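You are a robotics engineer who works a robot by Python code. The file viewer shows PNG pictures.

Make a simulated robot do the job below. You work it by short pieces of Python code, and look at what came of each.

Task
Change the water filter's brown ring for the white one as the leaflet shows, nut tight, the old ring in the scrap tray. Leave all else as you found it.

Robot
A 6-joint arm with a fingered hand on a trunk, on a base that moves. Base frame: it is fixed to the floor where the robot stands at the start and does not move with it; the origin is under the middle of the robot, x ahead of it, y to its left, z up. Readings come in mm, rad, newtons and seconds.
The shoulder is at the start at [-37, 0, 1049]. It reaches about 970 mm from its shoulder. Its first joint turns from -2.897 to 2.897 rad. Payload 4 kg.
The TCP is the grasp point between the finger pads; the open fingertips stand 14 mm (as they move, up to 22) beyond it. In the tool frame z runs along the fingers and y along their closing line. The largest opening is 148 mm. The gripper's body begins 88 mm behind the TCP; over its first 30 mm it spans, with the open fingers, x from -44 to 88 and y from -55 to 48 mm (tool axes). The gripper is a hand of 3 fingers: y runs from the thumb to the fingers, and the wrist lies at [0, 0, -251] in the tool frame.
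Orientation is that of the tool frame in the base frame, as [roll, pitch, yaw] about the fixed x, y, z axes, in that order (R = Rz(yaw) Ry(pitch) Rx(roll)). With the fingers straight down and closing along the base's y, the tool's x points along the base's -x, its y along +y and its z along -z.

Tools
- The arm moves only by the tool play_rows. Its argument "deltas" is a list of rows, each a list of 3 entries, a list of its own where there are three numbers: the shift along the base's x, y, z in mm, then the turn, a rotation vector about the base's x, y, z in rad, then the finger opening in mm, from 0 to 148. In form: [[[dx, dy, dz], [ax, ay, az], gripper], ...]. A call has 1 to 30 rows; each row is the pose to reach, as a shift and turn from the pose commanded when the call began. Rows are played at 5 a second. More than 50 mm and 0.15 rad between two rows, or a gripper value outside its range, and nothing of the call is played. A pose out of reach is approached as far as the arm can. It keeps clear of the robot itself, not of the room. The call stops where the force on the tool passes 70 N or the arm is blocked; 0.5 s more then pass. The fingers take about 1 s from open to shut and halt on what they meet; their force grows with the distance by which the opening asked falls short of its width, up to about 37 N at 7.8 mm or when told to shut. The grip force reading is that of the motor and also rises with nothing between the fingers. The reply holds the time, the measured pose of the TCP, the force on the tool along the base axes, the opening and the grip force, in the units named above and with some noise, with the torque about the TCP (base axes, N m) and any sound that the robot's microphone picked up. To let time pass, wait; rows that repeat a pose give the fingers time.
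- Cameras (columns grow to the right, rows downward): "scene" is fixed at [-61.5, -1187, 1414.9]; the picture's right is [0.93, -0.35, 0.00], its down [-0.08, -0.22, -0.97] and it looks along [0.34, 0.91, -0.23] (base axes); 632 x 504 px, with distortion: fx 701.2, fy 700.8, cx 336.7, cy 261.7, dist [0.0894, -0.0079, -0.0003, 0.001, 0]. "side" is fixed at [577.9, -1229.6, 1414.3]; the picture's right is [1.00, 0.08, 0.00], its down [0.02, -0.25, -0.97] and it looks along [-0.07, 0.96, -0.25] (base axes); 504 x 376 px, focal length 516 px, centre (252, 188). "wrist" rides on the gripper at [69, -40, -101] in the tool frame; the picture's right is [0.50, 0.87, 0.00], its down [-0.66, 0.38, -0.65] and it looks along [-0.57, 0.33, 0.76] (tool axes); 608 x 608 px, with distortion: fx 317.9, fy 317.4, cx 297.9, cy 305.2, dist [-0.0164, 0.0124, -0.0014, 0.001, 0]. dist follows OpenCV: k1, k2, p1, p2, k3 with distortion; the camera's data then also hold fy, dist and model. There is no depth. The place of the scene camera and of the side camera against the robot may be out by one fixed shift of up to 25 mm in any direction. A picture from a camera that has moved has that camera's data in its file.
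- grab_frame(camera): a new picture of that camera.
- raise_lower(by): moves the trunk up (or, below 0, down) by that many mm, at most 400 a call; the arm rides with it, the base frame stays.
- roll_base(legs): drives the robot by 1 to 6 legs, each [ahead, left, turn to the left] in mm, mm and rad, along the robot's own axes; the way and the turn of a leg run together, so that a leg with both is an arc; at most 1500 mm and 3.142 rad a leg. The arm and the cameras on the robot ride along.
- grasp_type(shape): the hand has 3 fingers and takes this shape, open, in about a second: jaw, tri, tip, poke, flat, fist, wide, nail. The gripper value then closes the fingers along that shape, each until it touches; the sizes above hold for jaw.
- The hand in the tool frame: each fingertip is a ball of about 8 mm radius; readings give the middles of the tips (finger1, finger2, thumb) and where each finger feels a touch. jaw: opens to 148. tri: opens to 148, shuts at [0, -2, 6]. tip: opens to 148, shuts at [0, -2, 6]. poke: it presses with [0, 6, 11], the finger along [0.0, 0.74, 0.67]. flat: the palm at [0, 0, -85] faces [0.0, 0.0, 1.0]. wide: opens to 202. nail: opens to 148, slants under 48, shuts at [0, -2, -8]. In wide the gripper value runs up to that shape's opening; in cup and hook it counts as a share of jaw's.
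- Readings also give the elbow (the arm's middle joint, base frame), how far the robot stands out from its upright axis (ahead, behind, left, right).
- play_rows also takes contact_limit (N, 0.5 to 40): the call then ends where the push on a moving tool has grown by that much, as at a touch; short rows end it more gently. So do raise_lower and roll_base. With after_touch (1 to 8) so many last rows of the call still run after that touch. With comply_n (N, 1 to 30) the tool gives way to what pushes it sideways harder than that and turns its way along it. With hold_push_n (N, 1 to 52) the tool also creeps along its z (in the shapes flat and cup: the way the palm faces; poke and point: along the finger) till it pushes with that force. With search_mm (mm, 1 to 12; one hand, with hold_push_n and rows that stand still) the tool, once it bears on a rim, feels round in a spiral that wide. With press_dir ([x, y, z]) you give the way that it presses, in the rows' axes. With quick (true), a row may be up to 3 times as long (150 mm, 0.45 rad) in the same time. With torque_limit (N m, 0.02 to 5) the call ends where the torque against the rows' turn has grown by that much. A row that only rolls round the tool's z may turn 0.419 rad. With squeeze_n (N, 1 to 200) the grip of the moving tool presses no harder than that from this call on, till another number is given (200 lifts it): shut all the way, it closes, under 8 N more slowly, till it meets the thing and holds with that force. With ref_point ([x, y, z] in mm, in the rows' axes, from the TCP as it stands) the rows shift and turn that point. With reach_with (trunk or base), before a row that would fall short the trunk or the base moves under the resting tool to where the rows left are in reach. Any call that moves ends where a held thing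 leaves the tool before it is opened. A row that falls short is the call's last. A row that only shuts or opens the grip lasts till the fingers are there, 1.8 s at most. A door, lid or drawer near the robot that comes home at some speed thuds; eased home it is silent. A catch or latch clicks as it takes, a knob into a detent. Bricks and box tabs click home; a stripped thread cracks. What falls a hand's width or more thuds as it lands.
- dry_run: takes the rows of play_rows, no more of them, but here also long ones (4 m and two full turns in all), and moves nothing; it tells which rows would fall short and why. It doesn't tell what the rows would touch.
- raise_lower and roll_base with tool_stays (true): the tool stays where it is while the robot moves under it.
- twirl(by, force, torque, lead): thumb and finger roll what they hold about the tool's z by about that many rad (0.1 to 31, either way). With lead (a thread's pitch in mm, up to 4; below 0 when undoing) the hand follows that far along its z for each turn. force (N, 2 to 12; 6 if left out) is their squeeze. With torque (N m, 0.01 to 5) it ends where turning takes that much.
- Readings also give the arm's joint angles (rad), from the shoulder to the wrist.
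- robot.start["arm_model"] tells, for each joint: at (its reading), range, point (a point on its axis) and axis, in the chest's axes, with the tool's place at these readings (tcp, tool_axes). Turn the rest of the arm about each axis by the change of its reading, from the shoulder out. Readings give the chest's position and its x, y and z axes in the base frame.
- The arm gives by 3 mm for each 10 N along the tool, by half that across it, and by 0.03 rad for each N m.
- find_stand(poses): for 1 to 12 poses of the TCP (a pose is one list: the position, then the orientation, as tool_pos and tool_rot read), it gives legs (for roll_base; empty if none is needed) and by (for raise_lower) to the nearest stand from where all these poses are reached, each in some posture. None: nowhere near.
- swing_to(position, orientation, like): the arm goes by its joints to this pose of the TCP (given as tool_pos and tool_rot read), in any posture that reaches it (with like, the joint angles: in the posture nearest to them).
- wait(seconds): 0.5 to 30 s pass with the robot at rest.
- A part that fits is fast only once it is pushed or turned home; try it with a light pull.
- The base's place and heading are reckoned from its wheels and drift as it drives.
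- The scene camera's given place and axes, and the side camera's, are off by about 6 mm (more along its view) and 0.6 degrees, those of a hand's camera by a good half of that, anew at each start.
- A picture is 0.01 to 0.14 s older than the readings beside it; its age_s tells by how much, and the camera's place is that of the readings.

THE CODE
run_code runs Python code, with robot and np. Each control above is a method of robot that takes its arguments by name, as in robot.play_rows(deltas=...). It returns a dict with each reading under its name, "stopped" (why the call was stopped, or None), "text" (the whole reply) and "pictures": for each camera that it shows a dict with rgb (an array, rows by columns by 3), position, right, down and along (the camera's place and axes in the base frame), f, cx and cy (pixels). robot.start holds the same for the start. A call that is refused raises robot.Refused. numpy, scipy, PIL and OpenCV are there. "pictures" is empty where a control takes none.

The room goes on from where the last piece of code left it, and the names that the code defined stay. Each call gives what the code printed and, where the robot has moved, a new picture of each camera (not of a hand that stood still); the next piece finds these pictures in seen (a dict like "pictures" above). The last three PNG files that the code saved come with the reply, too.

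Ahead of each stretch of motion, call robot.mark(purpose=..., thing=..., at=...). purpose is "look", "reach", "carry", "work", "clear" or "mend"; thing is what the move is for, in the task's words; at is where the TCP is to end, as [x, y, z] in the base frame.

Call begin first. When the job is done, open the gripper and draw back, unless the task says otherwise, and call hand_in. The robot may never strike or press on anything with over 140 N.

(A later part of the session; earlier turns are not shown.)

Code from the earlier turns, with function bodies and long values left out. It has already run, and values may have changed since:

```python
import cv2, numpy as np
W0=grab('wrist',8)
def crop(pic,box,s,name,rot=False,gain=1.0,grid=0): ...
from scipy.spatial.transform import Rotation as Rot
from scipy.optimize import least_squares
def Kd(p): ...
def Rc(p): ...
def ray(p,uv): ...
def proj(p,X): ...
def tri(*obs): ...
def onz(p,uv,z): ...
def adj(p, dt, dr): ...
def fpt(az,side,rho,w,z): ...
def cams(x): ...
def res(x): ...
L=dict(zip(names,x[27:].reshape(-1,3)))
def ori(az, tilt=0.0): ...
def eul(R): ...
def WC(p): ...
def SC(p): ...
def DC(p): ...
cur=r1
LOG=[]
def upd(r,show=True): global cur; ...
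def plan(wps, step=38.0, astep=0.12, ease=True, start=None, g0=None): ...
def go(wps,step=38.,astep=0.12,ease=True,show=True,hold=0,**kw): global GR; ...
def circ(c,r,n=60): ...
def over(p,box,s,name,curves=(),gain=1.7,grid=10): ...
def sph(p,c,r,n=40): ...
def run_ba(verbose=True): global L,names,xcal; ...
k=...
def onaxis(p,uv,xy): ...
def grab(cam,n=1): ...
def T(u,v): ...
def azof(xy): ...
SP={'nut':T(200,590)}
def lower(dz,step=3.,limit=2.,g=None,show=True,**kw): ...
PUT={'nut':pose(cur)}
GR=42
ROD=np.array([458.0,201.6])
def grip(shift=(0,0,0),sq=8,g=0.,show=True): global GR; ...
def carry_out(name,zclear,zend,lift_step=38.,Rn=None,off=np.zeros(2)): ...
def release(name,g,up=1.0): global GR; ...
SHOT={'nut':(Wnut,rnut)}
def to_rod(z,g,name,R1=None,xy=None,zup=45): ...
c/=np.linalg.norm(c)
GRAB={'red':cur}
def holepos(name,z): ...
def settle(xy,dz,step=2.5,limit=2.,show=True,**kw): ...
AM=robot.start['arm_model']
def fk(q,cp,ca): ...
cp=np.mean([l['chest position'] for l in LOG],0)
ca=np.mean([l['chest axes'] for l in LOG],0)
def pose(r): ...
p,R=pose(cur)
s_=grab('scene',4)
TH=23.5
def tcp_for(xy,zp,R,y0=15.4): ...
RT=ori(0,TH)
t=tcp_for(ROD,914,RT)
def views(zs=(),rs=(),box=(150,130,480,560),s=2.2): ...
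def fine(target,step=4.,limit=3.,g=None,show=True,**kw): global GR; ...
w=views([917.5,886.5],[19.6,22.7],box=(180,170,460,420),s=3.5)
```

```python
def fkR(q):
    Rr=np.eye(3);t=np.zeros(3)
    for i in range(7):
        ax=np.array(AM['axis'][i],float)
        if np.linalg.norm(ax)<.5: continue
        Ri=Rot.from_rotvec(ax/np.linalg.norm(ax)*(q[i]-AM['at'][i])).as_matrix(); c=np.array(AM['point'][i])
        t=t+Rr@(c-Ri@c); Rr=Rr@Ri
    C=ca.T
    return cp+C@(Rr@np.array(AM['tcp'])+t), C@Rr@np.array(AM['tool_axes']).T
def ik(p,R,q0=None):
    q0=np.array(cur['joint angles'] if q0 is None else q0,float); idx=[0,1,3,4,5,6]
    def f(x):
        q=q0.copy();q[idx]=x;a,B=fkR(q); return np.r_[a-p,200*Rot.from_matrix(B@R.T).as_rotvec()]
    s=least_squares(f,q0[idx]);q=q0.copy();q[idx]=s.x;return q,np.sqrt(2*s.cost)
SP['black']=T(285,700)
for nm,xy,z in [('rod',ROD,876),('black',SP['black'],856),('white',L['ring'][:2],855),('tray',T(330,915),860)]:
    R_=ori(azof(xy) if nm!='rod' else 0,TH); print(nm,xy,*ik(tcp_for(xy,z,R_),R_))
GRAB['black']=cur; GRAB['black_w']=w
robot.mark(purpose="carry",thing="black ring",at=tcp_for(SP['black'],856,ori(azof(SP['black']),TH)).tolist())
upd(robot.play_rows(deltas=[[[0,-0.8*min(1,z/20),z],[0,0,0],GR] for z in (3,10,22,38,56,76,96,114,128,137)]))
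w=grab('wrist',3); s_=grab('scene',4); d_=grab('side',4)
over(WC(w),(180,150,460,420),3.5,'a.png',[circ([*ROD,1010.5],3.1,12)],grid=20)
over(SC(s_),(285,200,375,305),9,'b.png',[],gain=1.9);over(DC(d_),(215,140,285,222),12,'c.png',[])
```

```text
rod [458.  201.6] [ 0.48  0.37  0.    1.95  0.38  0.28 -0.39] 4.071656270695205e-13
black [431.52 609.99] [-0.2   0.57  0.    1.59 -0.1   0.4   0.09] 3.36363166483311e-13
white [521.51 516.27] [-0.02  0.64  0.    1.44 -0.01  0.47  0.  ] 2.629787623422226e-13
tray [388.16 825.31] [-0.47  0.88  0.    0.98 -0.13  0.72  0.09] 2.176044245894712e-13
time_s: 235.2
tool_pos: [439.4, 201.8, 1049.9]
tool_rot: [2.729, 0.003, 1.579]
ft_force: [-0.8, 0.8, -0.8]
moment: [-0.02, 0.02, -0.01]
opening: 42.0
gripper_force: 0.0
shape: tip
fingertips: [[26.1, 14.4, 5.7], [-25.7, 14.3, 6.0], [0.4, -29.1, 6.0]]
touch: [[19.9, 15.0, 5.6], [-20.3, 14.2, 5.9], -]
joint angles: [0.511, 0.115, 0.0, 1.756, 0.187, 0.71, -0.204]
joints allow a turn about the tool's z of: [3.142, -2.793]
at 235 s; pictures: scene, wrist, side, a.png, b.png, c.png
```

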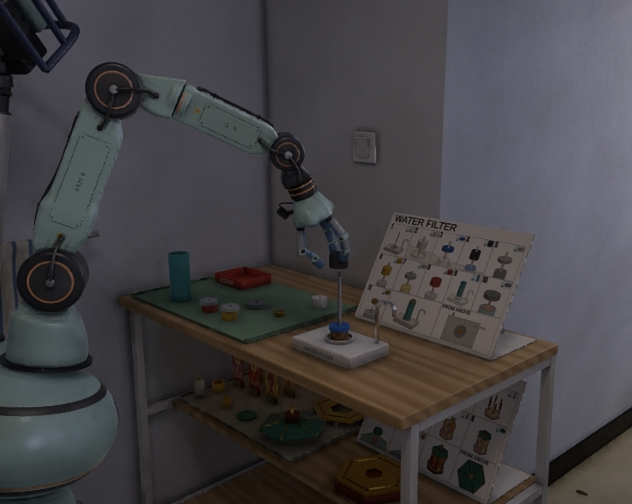

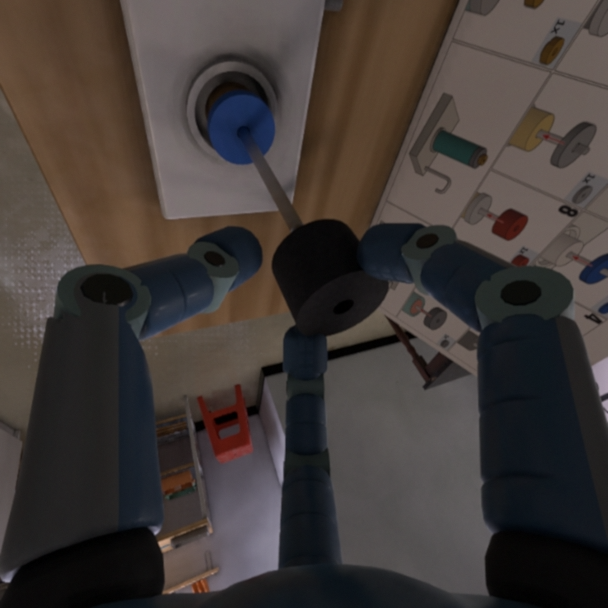

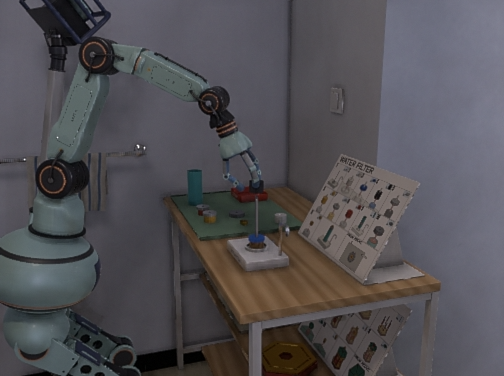

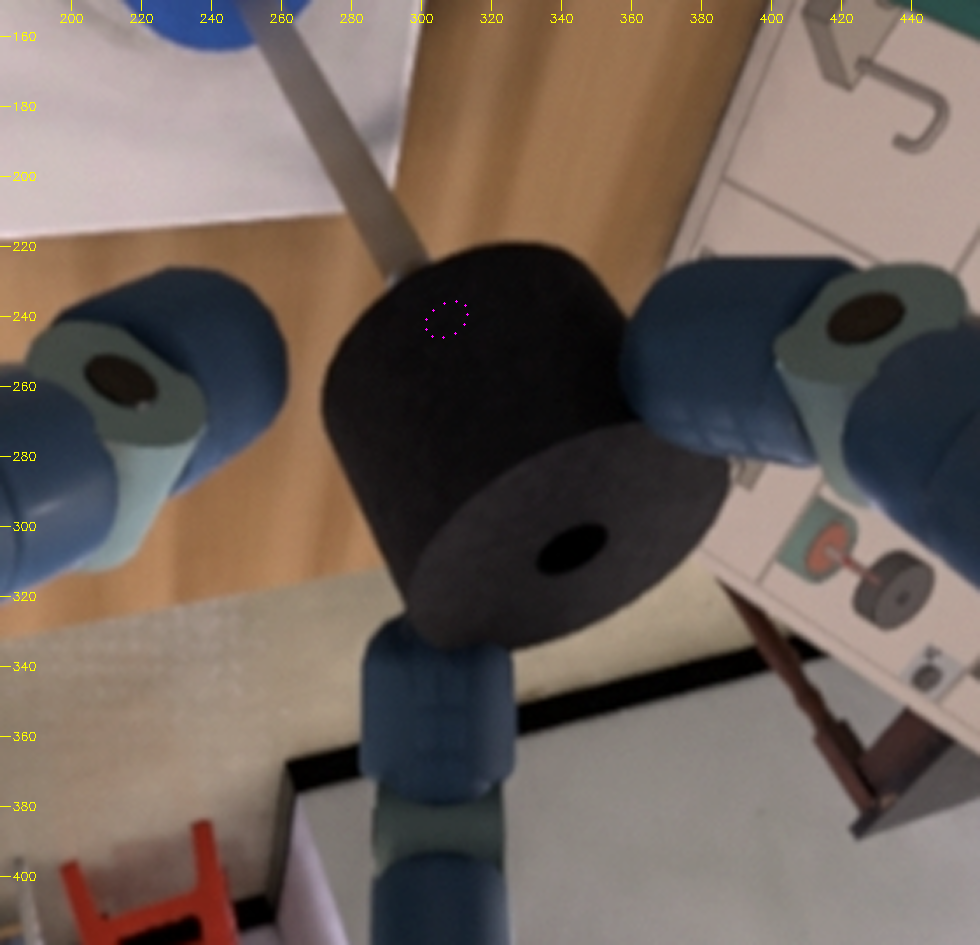

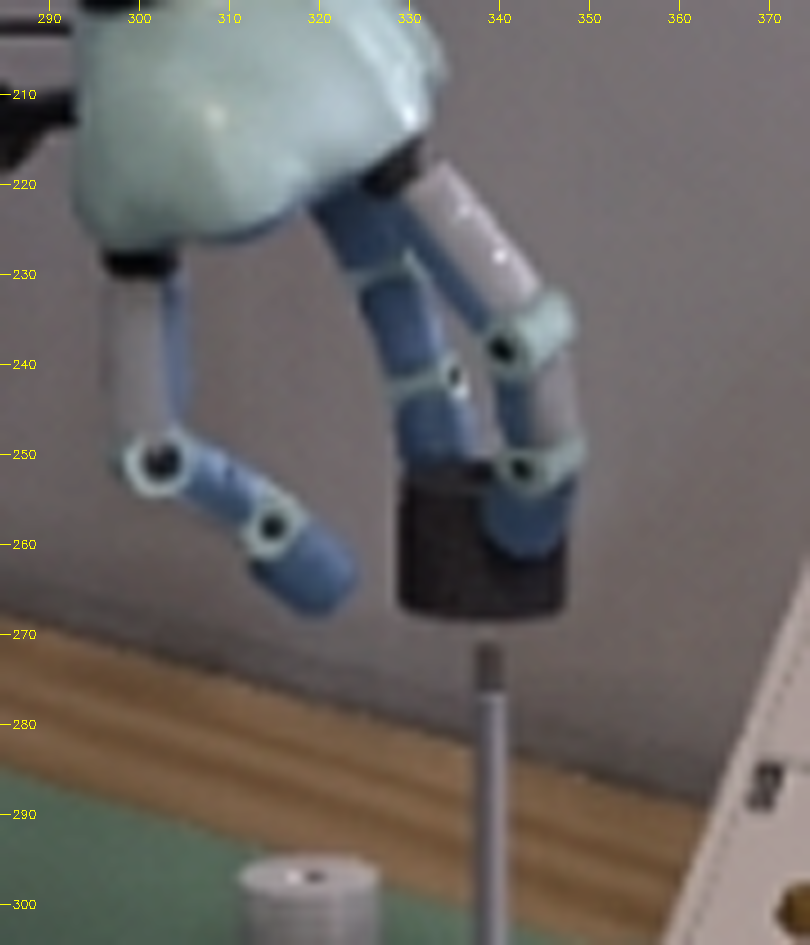

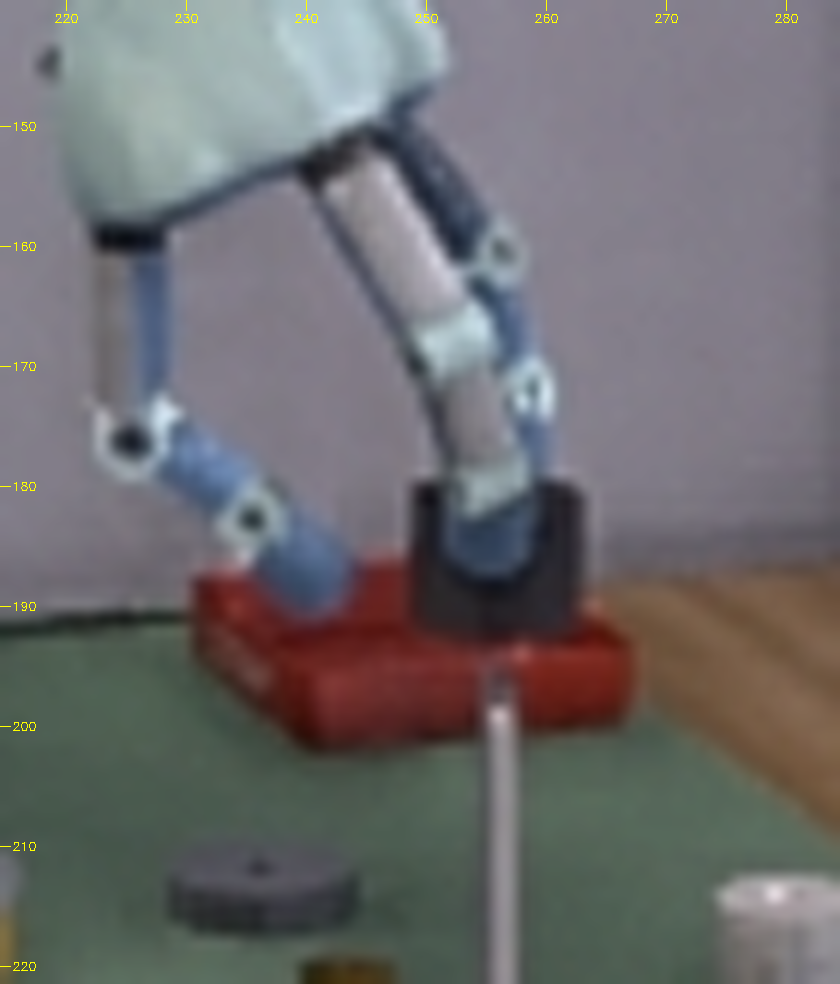

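```python
grip((0,0,0),6,g=36.)
w=grab('wrist',3); d_=grab('side',4)
over(WC(w),(180,150,460,420),3.5,'a.png',[],grid=20);over(DC(d_),(215,140,285,222),12,'c.png',[])
```

```text
time_s: 235.9
tool_pos: [439.3, 201.8, 1049.6]
tool_rot: [2.729, 0.003, 1.579]
ft_force: [-0.8, 0.0, -0.1]
mean force: [-0.15, 0.11, -0.43]
moment: [0.03, -0.01, 0.01]
opening: 39.2
gripper_force: 5.6
shape: tip
fingertips: [[25.0, 10.3, 6.6], [-26.3, 12.2, 5.2], [-0.4, -21.1, 3.9]]
touch: [[19.3, 10.7, 5.2], [-21.2, 12.1, 4.7], -]
joint angles: [0.511, 0.115, 0.0, 1.756, 0.187, 0.709, -0.204]
joints allow a turn about the tool's z of: [3.142, -2.793]
at 236 s; pictures: scene, wrist, side, a.png, c.png
```

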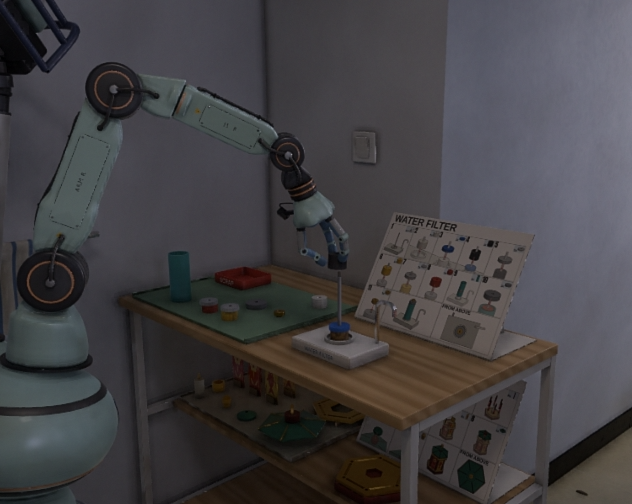

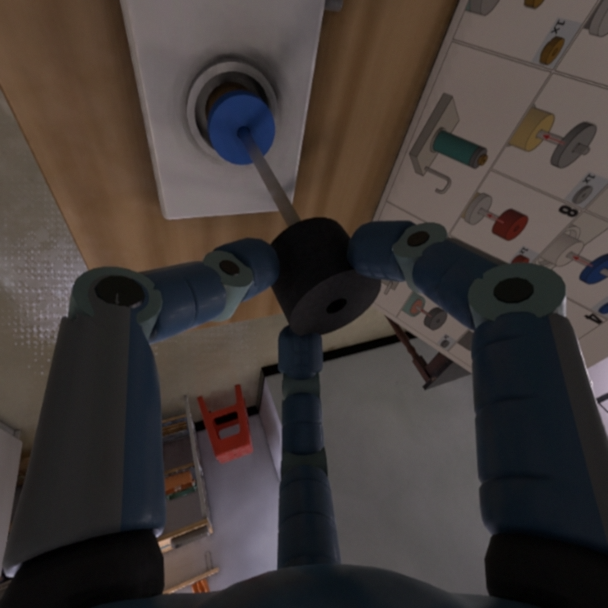

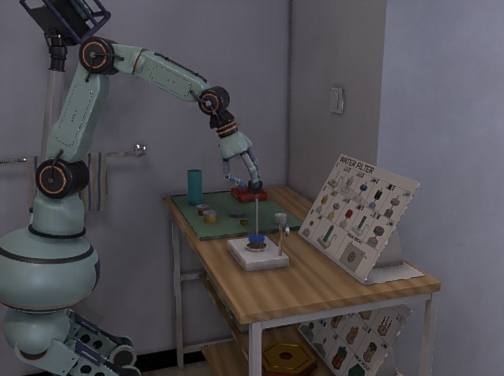

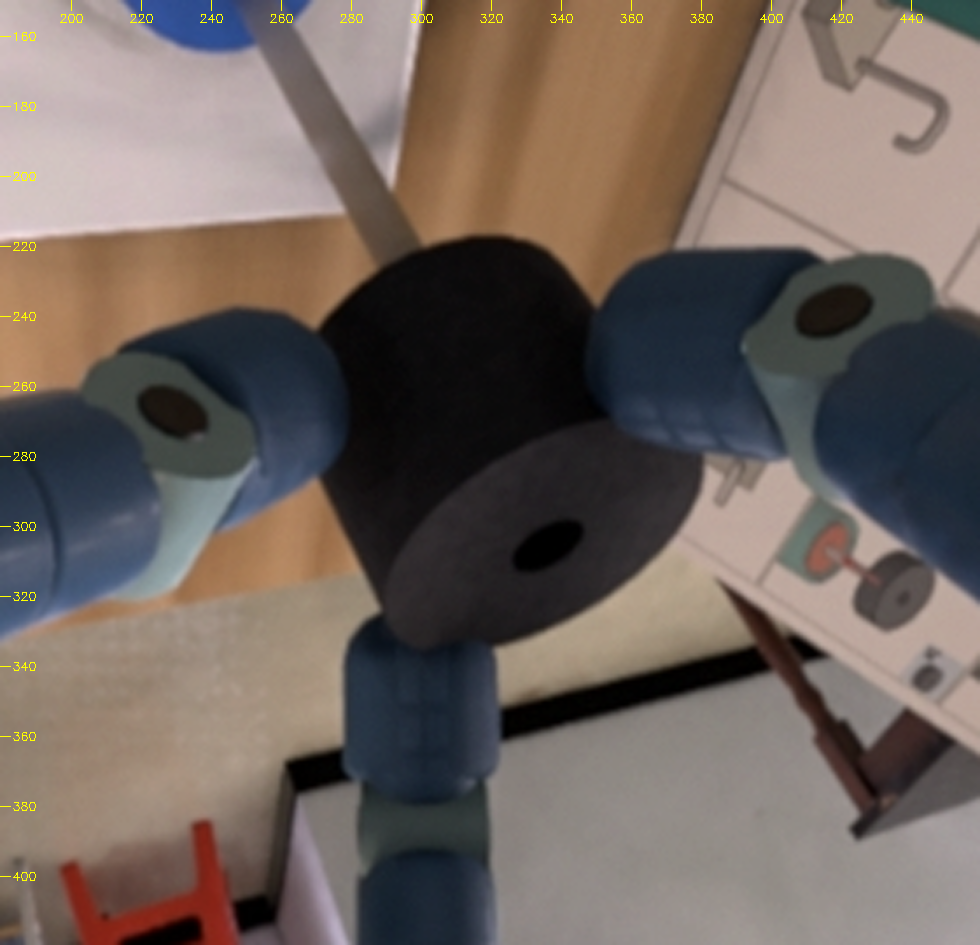

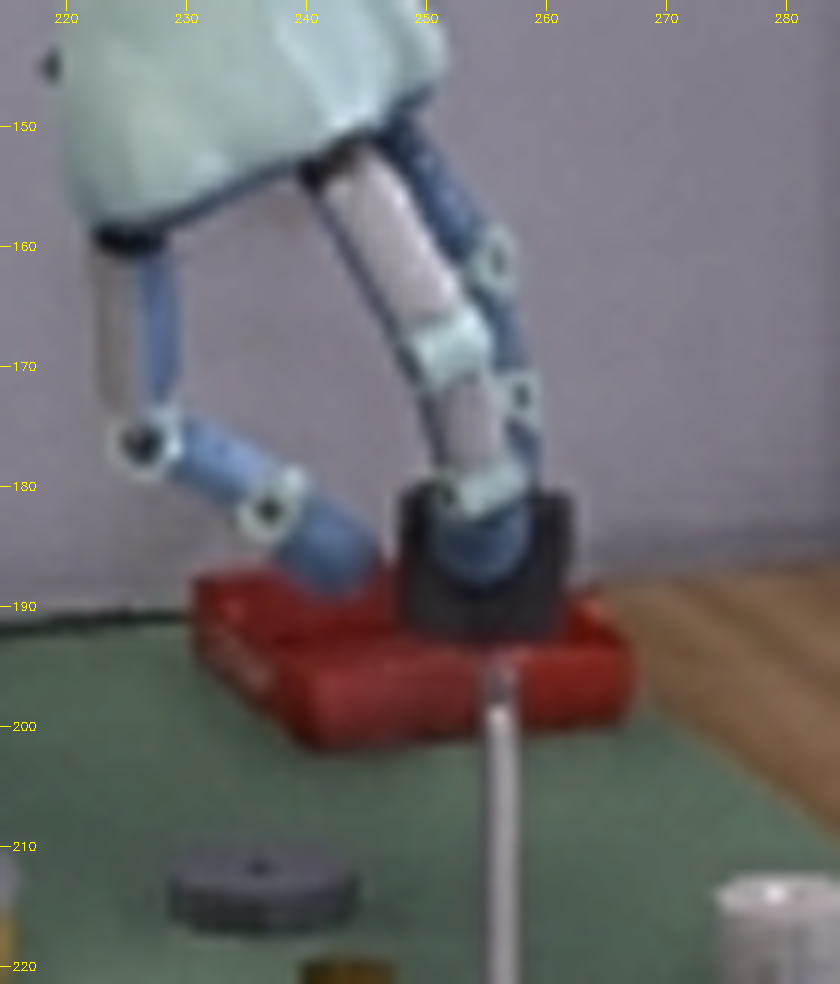

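```python
def carry_t(xy,zp,Rn,y0,zmid=None):
    p,R=pose(cur); t=tcp_for(xy,zp,Rn,y0)
    rv=Rot.from_matrix(Rn@R.T).as_rotvec(); Rf=lambda f:Rot.from_rotvec(f*rv).as_matrix()@R
    zm=0.5*(p[2]+t[2])+40 if zmid is None else zmid
    return go([([*(p[:2]*0.88+t[:2]*0.12),p[2]+3],Rf(.1),GR),([*(0.3*p[:2]+0.7*t[:2]),zm],Rf(.7),GR),(t+[0,0,35],Rn,GR),(t,Rn,GR)],step=34)
RB=ori(azof(SP['black']),TH)
carry_t(SP['black'],865,RB,11.2)
lower(15,2.5,2.)
w=grab('wrist',3); s_=grab('scene',4); d_=grab('side',4)
over(WC(w),(180,150,460,420),3.5,'a.png',[],grid=20,gain=2.2);crop(s_,(215,250,305,330),9,'b.png',gain=2);crop(d_,(205,170,285,232),11,'c.png',gain=1.8)
```

```text
time_s: 239.4
tool_pos: [422.2, 603.7, 865.2]
tool_rot: [2.731, -0.007, 2.16]
ft_force: [-0.5, -0.5, -0.5]
moment: [0.02, 0.0, 0.03]
opening: 39.1
gripper_force: 5.8
shape: tip
fingertips: [[25.0, 10.3, 6.6], [-26.3, 12.2, 5.2], [-0.4, -21.1, 3.9]]
touch: [[19.4, 11.2, 5.6], [-20.1, 10.7, 5.2], -]
joint angles: [-0.201, 0.564, 0.0, 1.567, -0.079, 0.426, 0.073]
joints allow a turn about the tool's z of: [2.967, -2.967]
time_s: 240.9
tool_pos: [421.1, 603.2, 859.0]
tool_rot: [2.73, -0.007, 2.161]
ft_force: [-0.5, -0.5, 0.1]
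moment: [0.02, 0.03, 0.02]
opening: 38.9
gripper_force: 6.1
shape: tip
fingertips: [[25.0, 10.3, 6.6], [-26.0, 11.1, 4.8], [-0.4, -21.1, 3.9]]
touch: [[20.2, 11.1, 5.8], [-19.8, 10.6, 4.4], -]
joint angles: [-0.201, 0.574, 0.0, 1.571, -0.08, 0.408, 0.073]
joints allow a turn about the tool's z of: [2.967, -2.967]
stopped in row 5: the force on the tool changed by as much as was asked; the commanded pose now lies on the row's line, as far along as the tool got
at 241 s; pictures: scene, wrist, side, a.png, b.png, c.png
```

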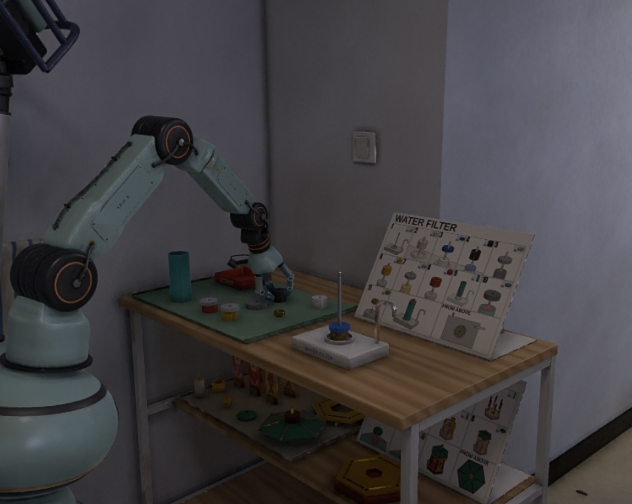

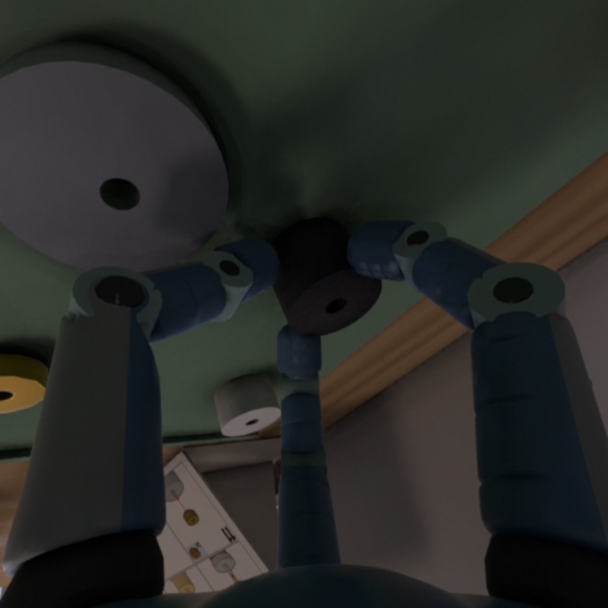

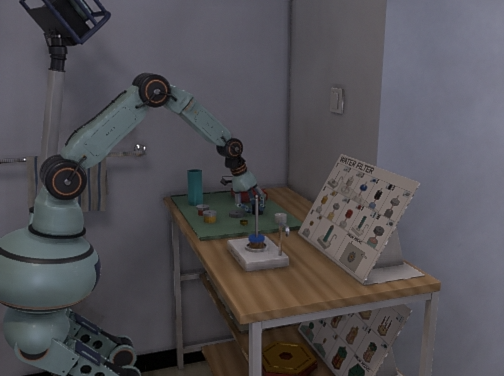

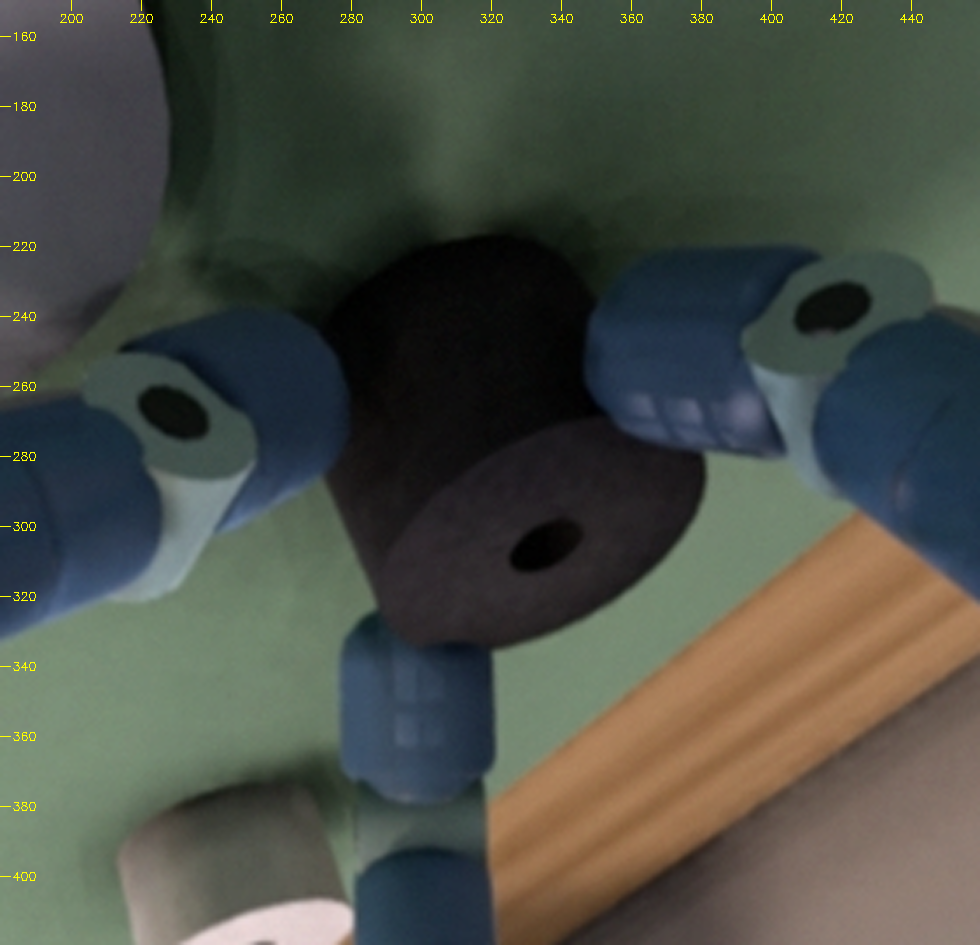

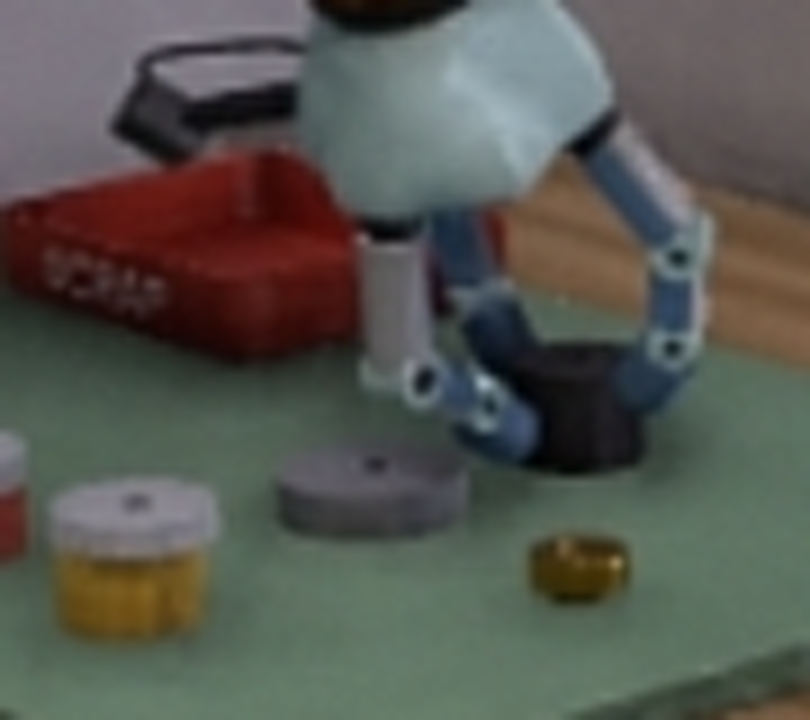

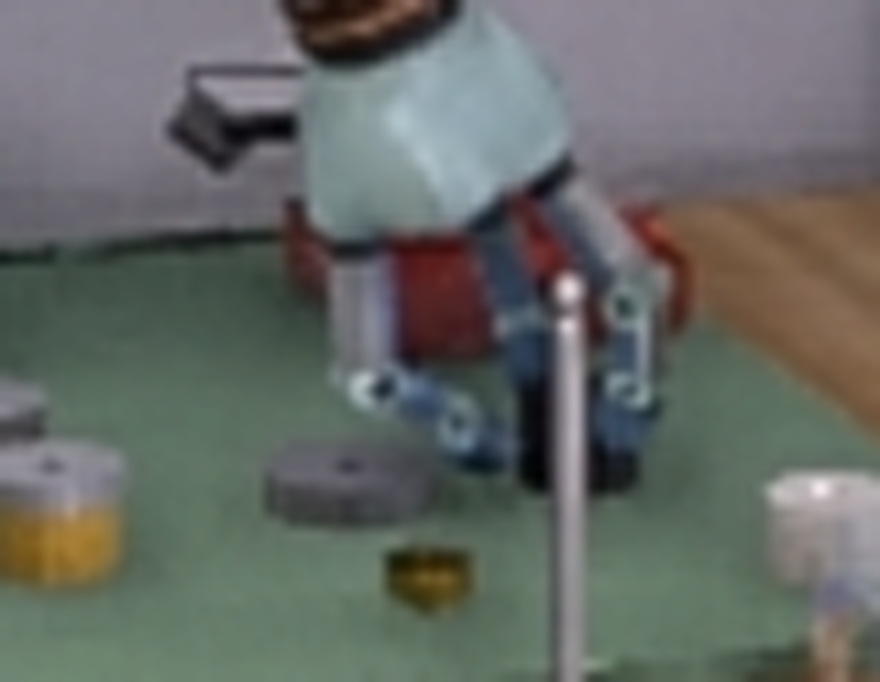

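```python
def release_t(name,g,up=(0.5,4)):
    global GR
    p,R=pose(cur); PUT[name]=(p,R)
    robot.mark(purpose="clear",thing=name,at=(p+[0,0,30]).tolist())
    upd(robot.play_rows(deltas=[[[0,0,up[0]],[0,0,0],g-5.],[[0,0,up[1]],[0,0,0],float(g)]]),False); GR=g
    SHOT[name]=(grab('wrist',3),cur)
release_t('black',53)
t=tcp_for(ROD,882,RT,15.5)
to_rod(t[2]+14,60,'blue disc',R1=RT,xy=t[:2]+[-5,0])
w=views([886.5,877.5,856],[22.7,22.7,34],box=(180,150,460,420),s=3.5)
```

```text
time_s: 246.6
tool_pos: [436.4, 200.3, 893.2]
tool_rot: [2.735, 0.004, 1.57]
ft_force: [0.3, -0.6, 1.1]
moment: [0.01, 0.03, 0.0]
opening: 59.9
gripper_force: 0.0
shape: tip
fingertips: [[31.7, 18.4, 6.1], [-33.1, 19.7, 6.5], [-0.5, -38.3, 5.7]]
joint angles: [0.483, 0.326, 0.0, 1.95, 0.333, 0.312, -0.351]
joints allow a turn about the tool's z of: [3.316, -2.618]
at 247 s; pictures: scene, wrist, side, a.png, b.png, c.png
```

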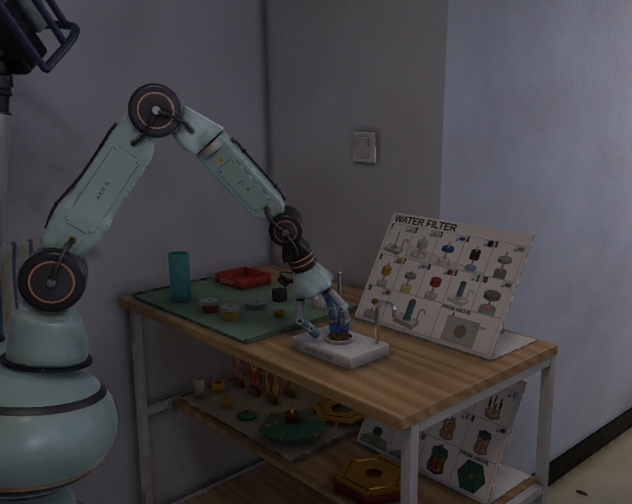

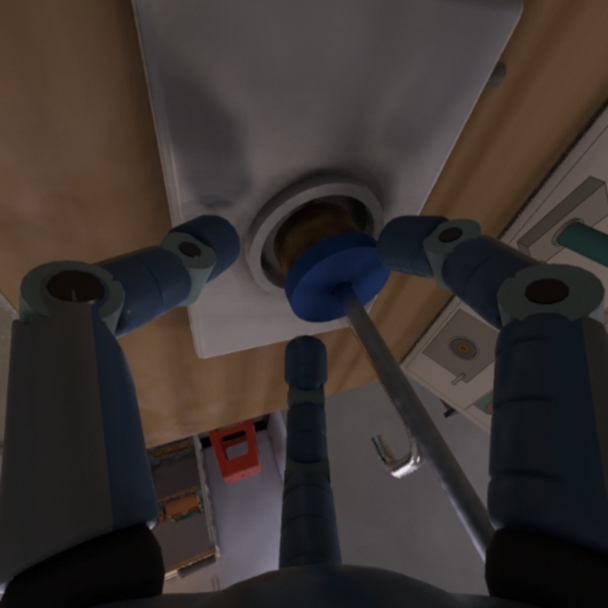

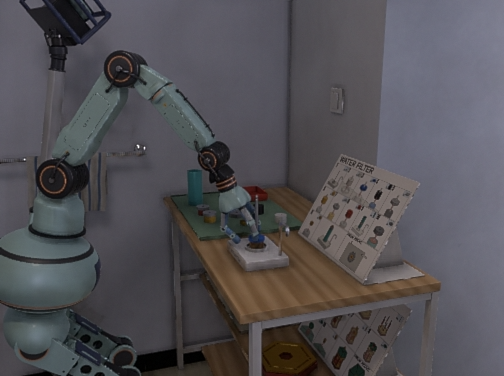

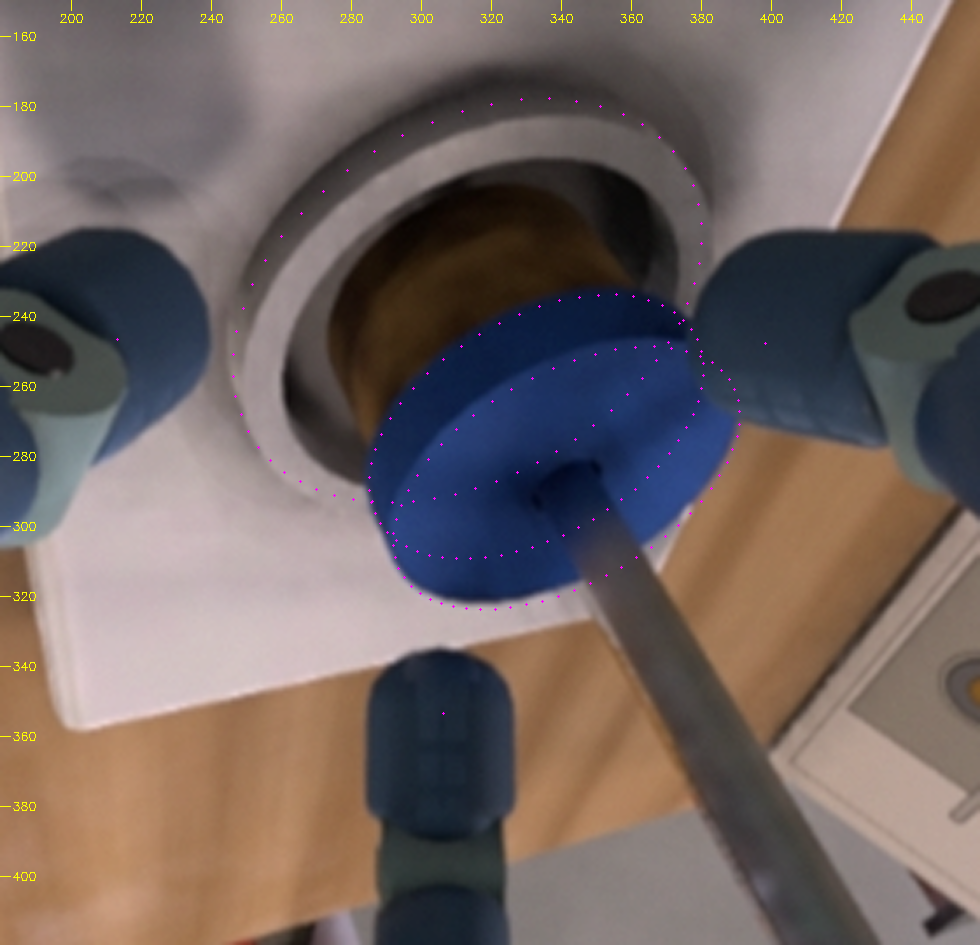

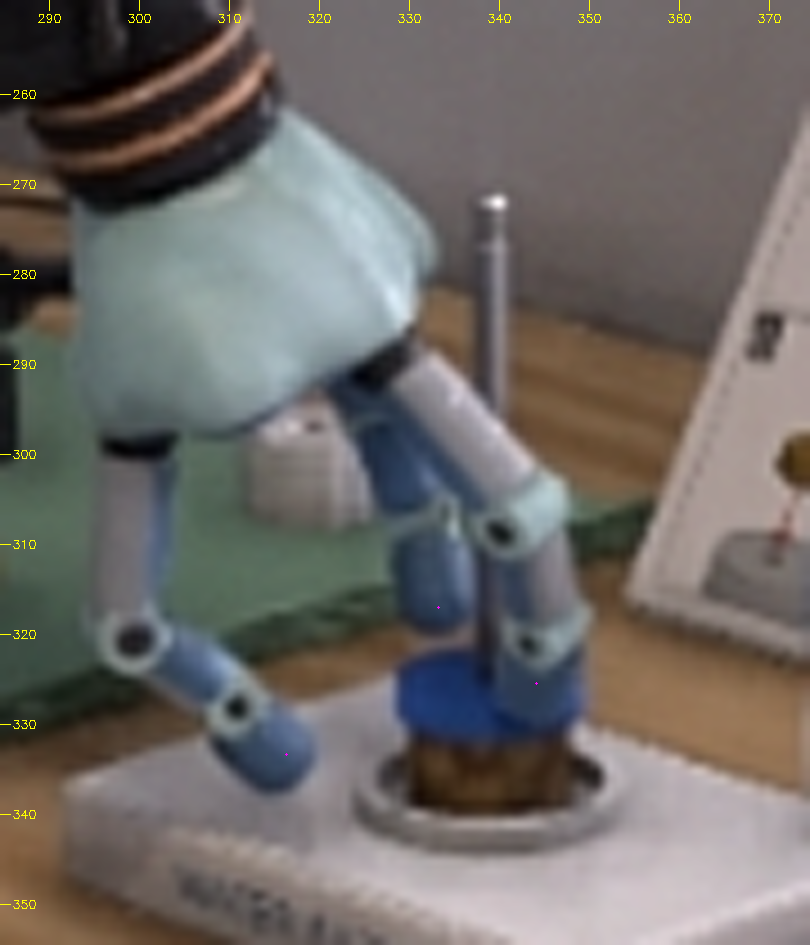

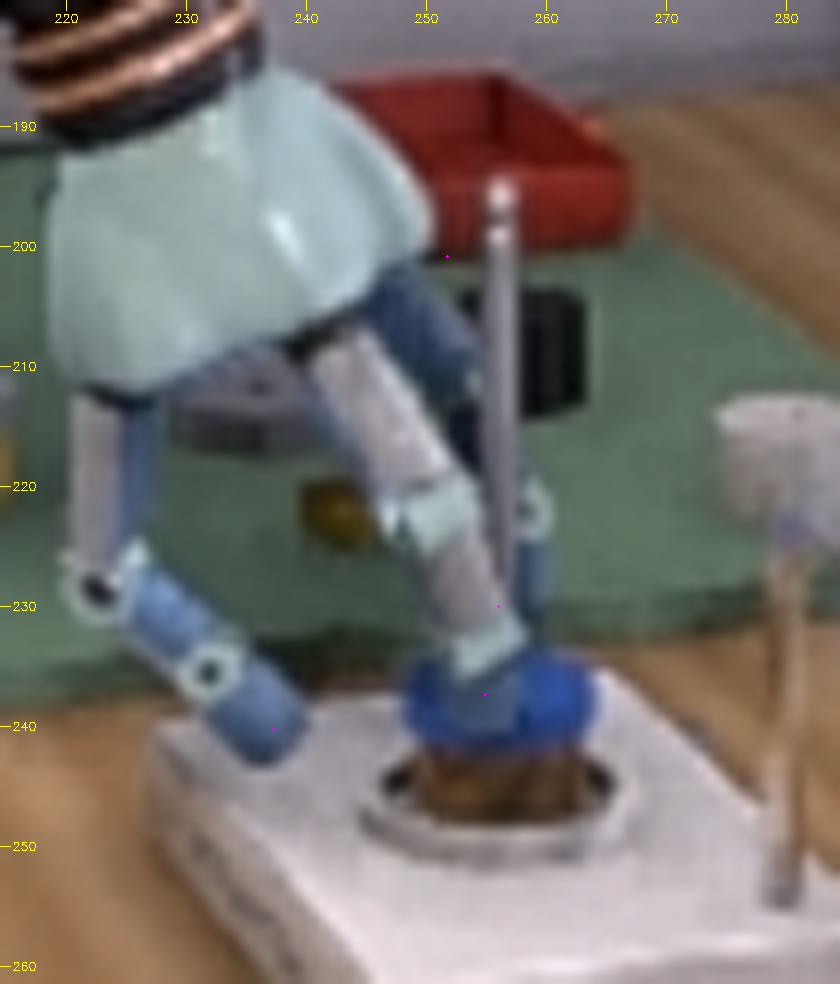

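```python
fine(tcp_for(ROD,881.7,RT,15.3))
grip((0,0,0),6,g=43.)
w=views([886,877],[22.7,22.7],box=(180,150,460,420),s=3.5)
```

```text
time_s: 247.8
tool_pos: [440.1, 201.3, 883.6]
tool_rot: [2.737, 0.004, 1.57]
ft_force: [-0.1, -0.1, 0.4]
moment: [0.01, -0.02, 0.03]
opening: 59.9
gripper_force: 0.0
shape: tip
fingertips: [[31.7, 18.4, 6.1], [-33.1, 19.7, 6.5], [-0.5, -38.3, 5.7]]
joint angles: [0.478, 0.353, 0.0, 1.939, 0.34, 0.297, -0.356]
joints allow a turn about the tool's z of: [3.316, -2.618]
time_s: 253.0
tool_pos: [442.7, 202.8, 883.5]
tool_rot: [2.735, 0.004, 1.57]
ft_force: [2.9, -0.3, 0.7]
mean force: [2.4, 0.29, 0.53]
moment: [0.01, 0.0, 0.02]
opening: 47.3
gripper_force: 6.2
shape: tip
fingertips: [[27.9, 15.1, 4.8], [-28.8, 15.2, 5.8], [-0.1, -26.3, 3.8]]
touch: [[22.8, 15.3, 5.6], [-23.4, 15.2, 4.9], -]
joint angles: [0.478, 0.354, 0.0, 1.937, 0.34, 0.297, -0.354]
joints allow a turn about the tool's z of: [3.316, -2.618]
at 253 s; pictures: scene, wrist, side, a.png, b.png, c.png
```

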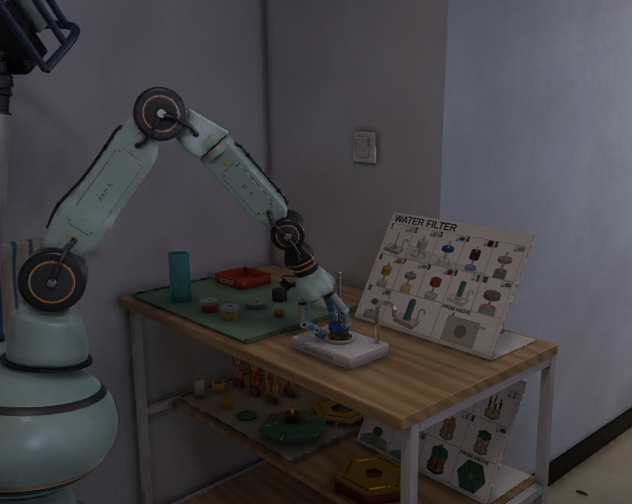

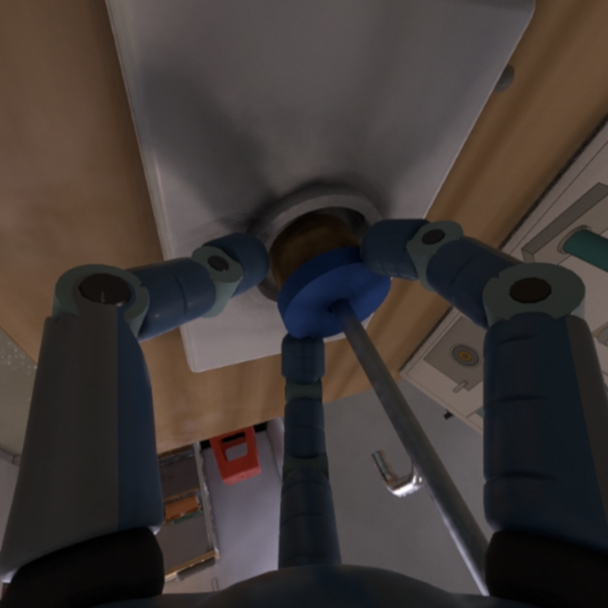

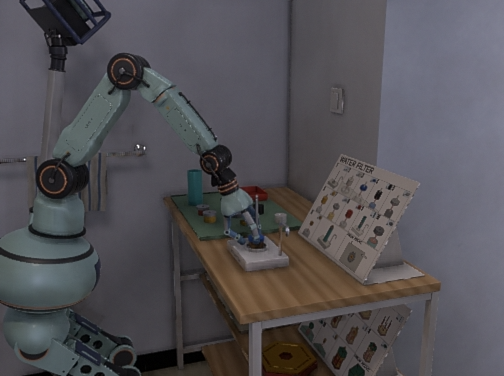

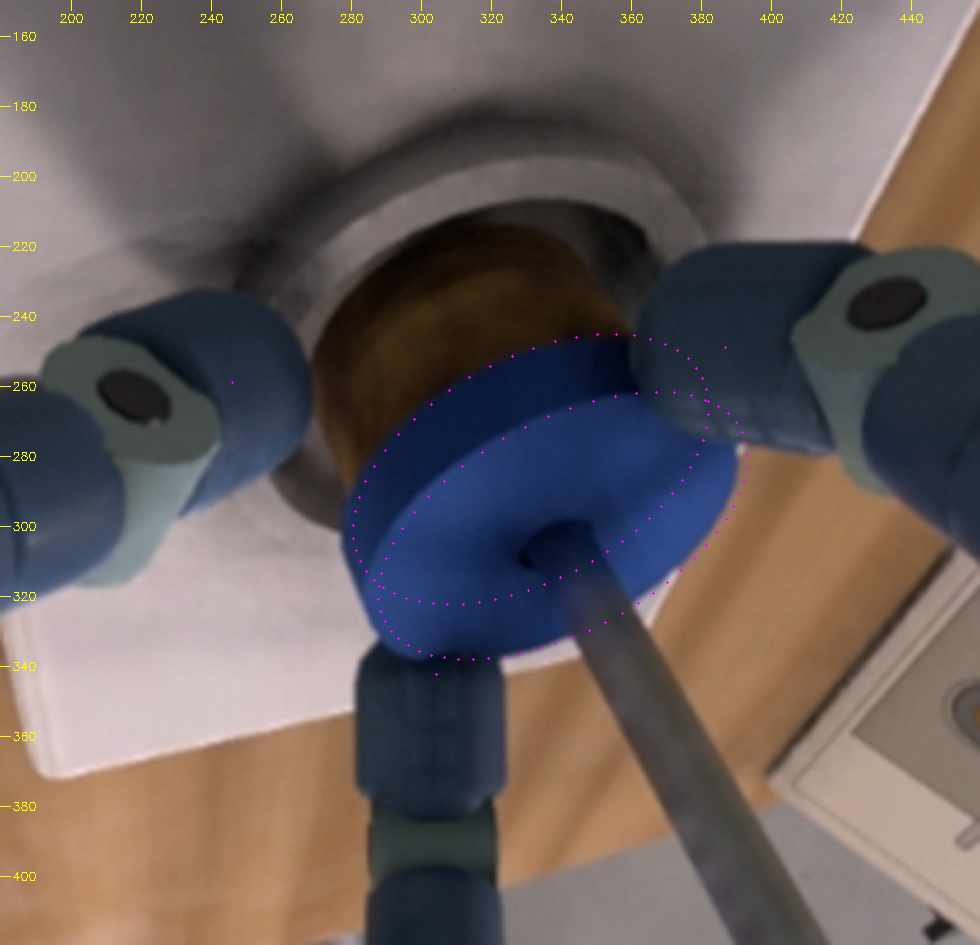

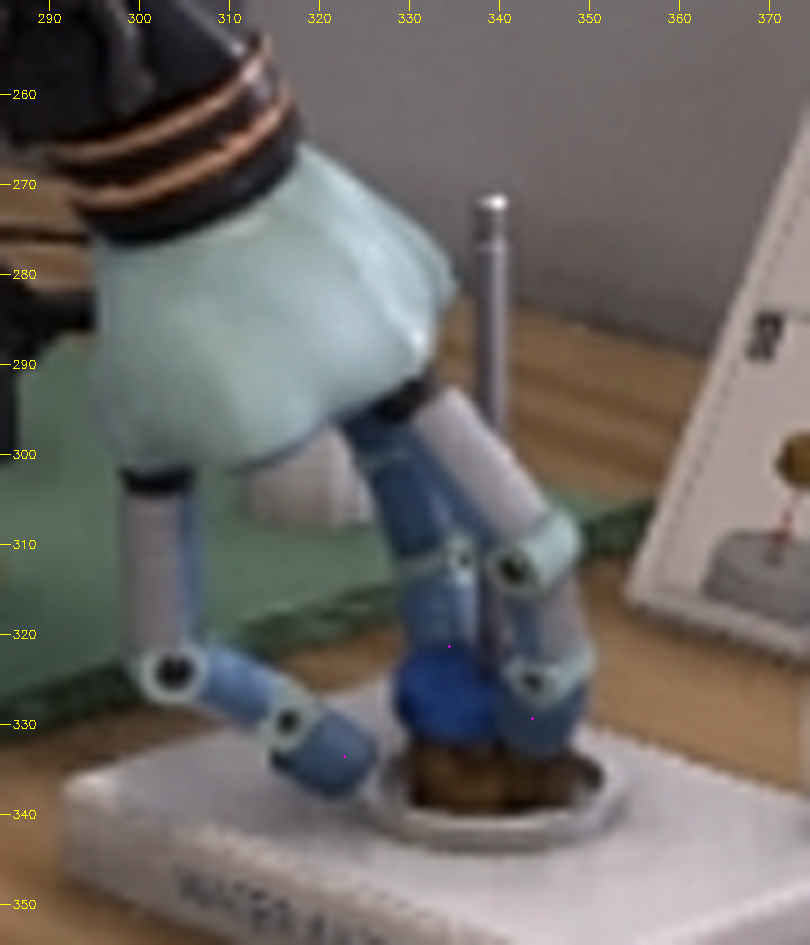

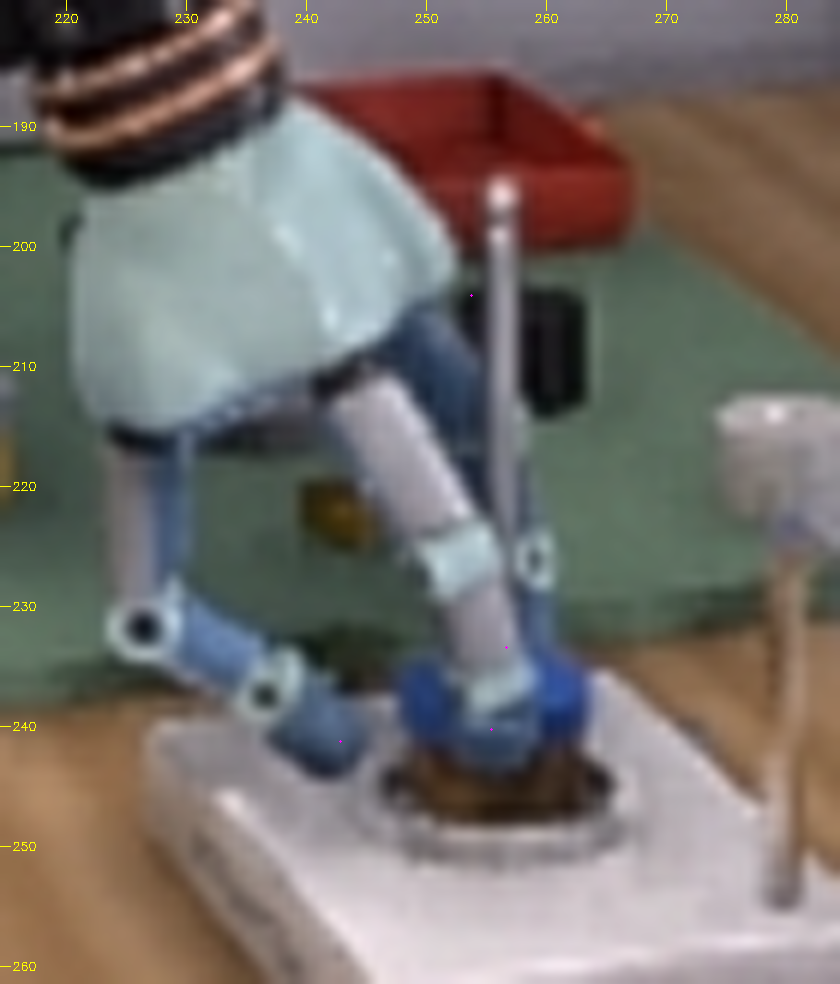

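```python
from scipy.ndimage import map_coordinates, gaussian_filter
# wrist camera fixed in the tool frame (mean of all readings, then my correction)
def toolcam():
    Ps=[];Rs=[]
    for l in LOG:
        if 'wrist' in l.get('pictures',{}):
            w=l['pictures']['wrist'];p=np.array(l['tool_pos']);R=Rot.from_euler('xyz',l['tool_rot']).as_matrix()
            Ps.append(R.T@(w['position']-p));Rs.append(Rc(w)@R)
    c=dict(W0); c['position']=np.mean(Ps,0); c['right'],c['down'],c['along']=np.mean(Rs,0); return c,np.std(Ps,0),len(Ps)
TC0,sdv,n_=toolcam(); print(TC0['position'],sdv,n_)
def TCAM(w):
    c=WC(TC0); c['rgb']=w['rgb']; return c
def WW(w,r=None):
    # wrist picture placed by my best pose of the tool
    p,R=pose(cur if r is None else r); c=TCAM(w); c['position']=p+R@c['position']
    for k in('right','down','along'): c[k]=R@c[k]
    return c
def basis(n):
    n=n/np.linalg.norm(n); a=np.cross([0,1.,0],n);a/=np.linalg.norm(a); return a,np.cross(n,a),n
def fitcyl(cam,c0,n0,circs,tilt=False,span=(5,3,2),name=None,box=None,s=4,free_r=False,gain=2.):
    # circs: (offset along the axis, radius, 'all' or 'near'); c0: the middle of the top face
    img=np.sqrt(cam['rgb'].astype(float)); G=[gaussian_filter(img[...,k],0.8) for k in range(3)]
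    x=np.zeros(6); a0,b0,n0=basis(np.array(n0,float))
    def model(x):
        a,b,n=basis(n0+x[3]*a0+x[4]*b0); c=np.array(c0)+x[:3]; out=[]
        for dz,r,kind in circs:
            t=np.linspace(0,2*np.pi,72 if r>10 else 24,endpoint=False); rad=np.outer(np.cos(t),a)+np.outer(np.sin(t),b)
            out.append((c+dz*n+(r+(x[5] if r>10 else 0))*rad,rad,kind,np.cross(n,rad)))
        return out
    keep=[np.ones(len(P),bool) if k=='all' else (np.sum(rad*(cam['position']-P),1)>8) for P,rad,k,_ in model(x)]
    pts=lambda x:np.vstack([m[0][k] for m,k in zip(model(x),keep)])
    for sp in span:
        P=pts(x); Tn=np.vstack([m[3][k] for m,k in zip(model(x),keep)])
        uv=proj(cam,P); tg=proj(cam,P+0.1*Tn)-uv; tg/=np.linalg.norm(tg,axis=1)[:,None]; nr=np.c_[-tg[:,1],tg[:,0]]
        ss=np.arange(-sp-.5,sp+.51,.25); Q=uv[:,None]+ss[None,:,None]*nr[:,None]
        g=np.sqrt(sum(np.gradient(map_coordinates(Gk,[Q[...,1],Q[...,0]],order=3,mode='nearest'),axis=1)**2 for Gk in G))*4
        j=g.argmax(1); ok=(j>1)&(j<len(ss)-2)&(g.max(1)>0.12); E=uv+ss[j][:,None]*nr
        def f(y): return np.r_[np.sum((proj(cam,pts(y))-E)*nr,1)[ok],y[3:5]*(3 if tilt else 1e4),y[5]*(0.1 if free_r else 1e3)]
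        sol=least_squares(f,x,loss='cauchy',f_scale=0.4); x=sol.x
    e=f(x)[:-3]; n=basis(n0+x[3]*a0+x[4]*b0)[2]
    if name:
        if box is None: m=proj(cam,np.array(c0)+x[:3])[0]; box=(m[0]-100,m[1]-110,m[0]+100,m[1]+80)
        over(cam,box,s,name,[pts(x)],gain=gain)
    return np.array(c0)+x[:3],n,x[5],int((abs(e)<.7).sum()),len(P)
p,R=pose(cur); up=R.T@[0,0,1.]
c,n,dr,k,N=fitcyl(TCAM(w),R.T@(np.r_[ROD,886]-p),up,[(0,22.7,'all'),(-9,22.7,'near'),(0,4.5,'near')],name='a.png')
print(c,n,k,N,p+R@c)
for t in cur['fingertips'][:2]: print('tip under the top by',(c-t)@n,'off diameter',(np.array(t)-c)@np.cross(n,[1,0,0]))
```

```text
numpy/_core/fromnumeric.py:3860: RuntimeWarning: Mean of empty slice.
  return _methods._mean(a, axis=axis, dtype=dtype,
numpy/_core/_methods.py:144: RuntimeWarning: invalid value encountered in scalar divide
  ret = ret.dtype.type(ret / rcount)
Traceback (most recent call last):
  File "code42", line 11, in <module>
    TC0,sdv,n_=toolcam(); print(TC0['position'],sdv,n_)
               ~~~~~~~^^
  File "code42", line 10, in toolcam
    c=dict(W0); c['position']=np.mean(Ps,0); c['right'],c['down'],c['along']=np.mean(Rs,0); return c,np.std(Ps,0),len(Ps)
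                                             ^^^^^^^^^^^^^^^^^^^^^^^^^^^^^^^
TypeError: cannot unpack non-iterable numpy.float64 object
at 253 s; pictures: none, as the robot has not moved
```

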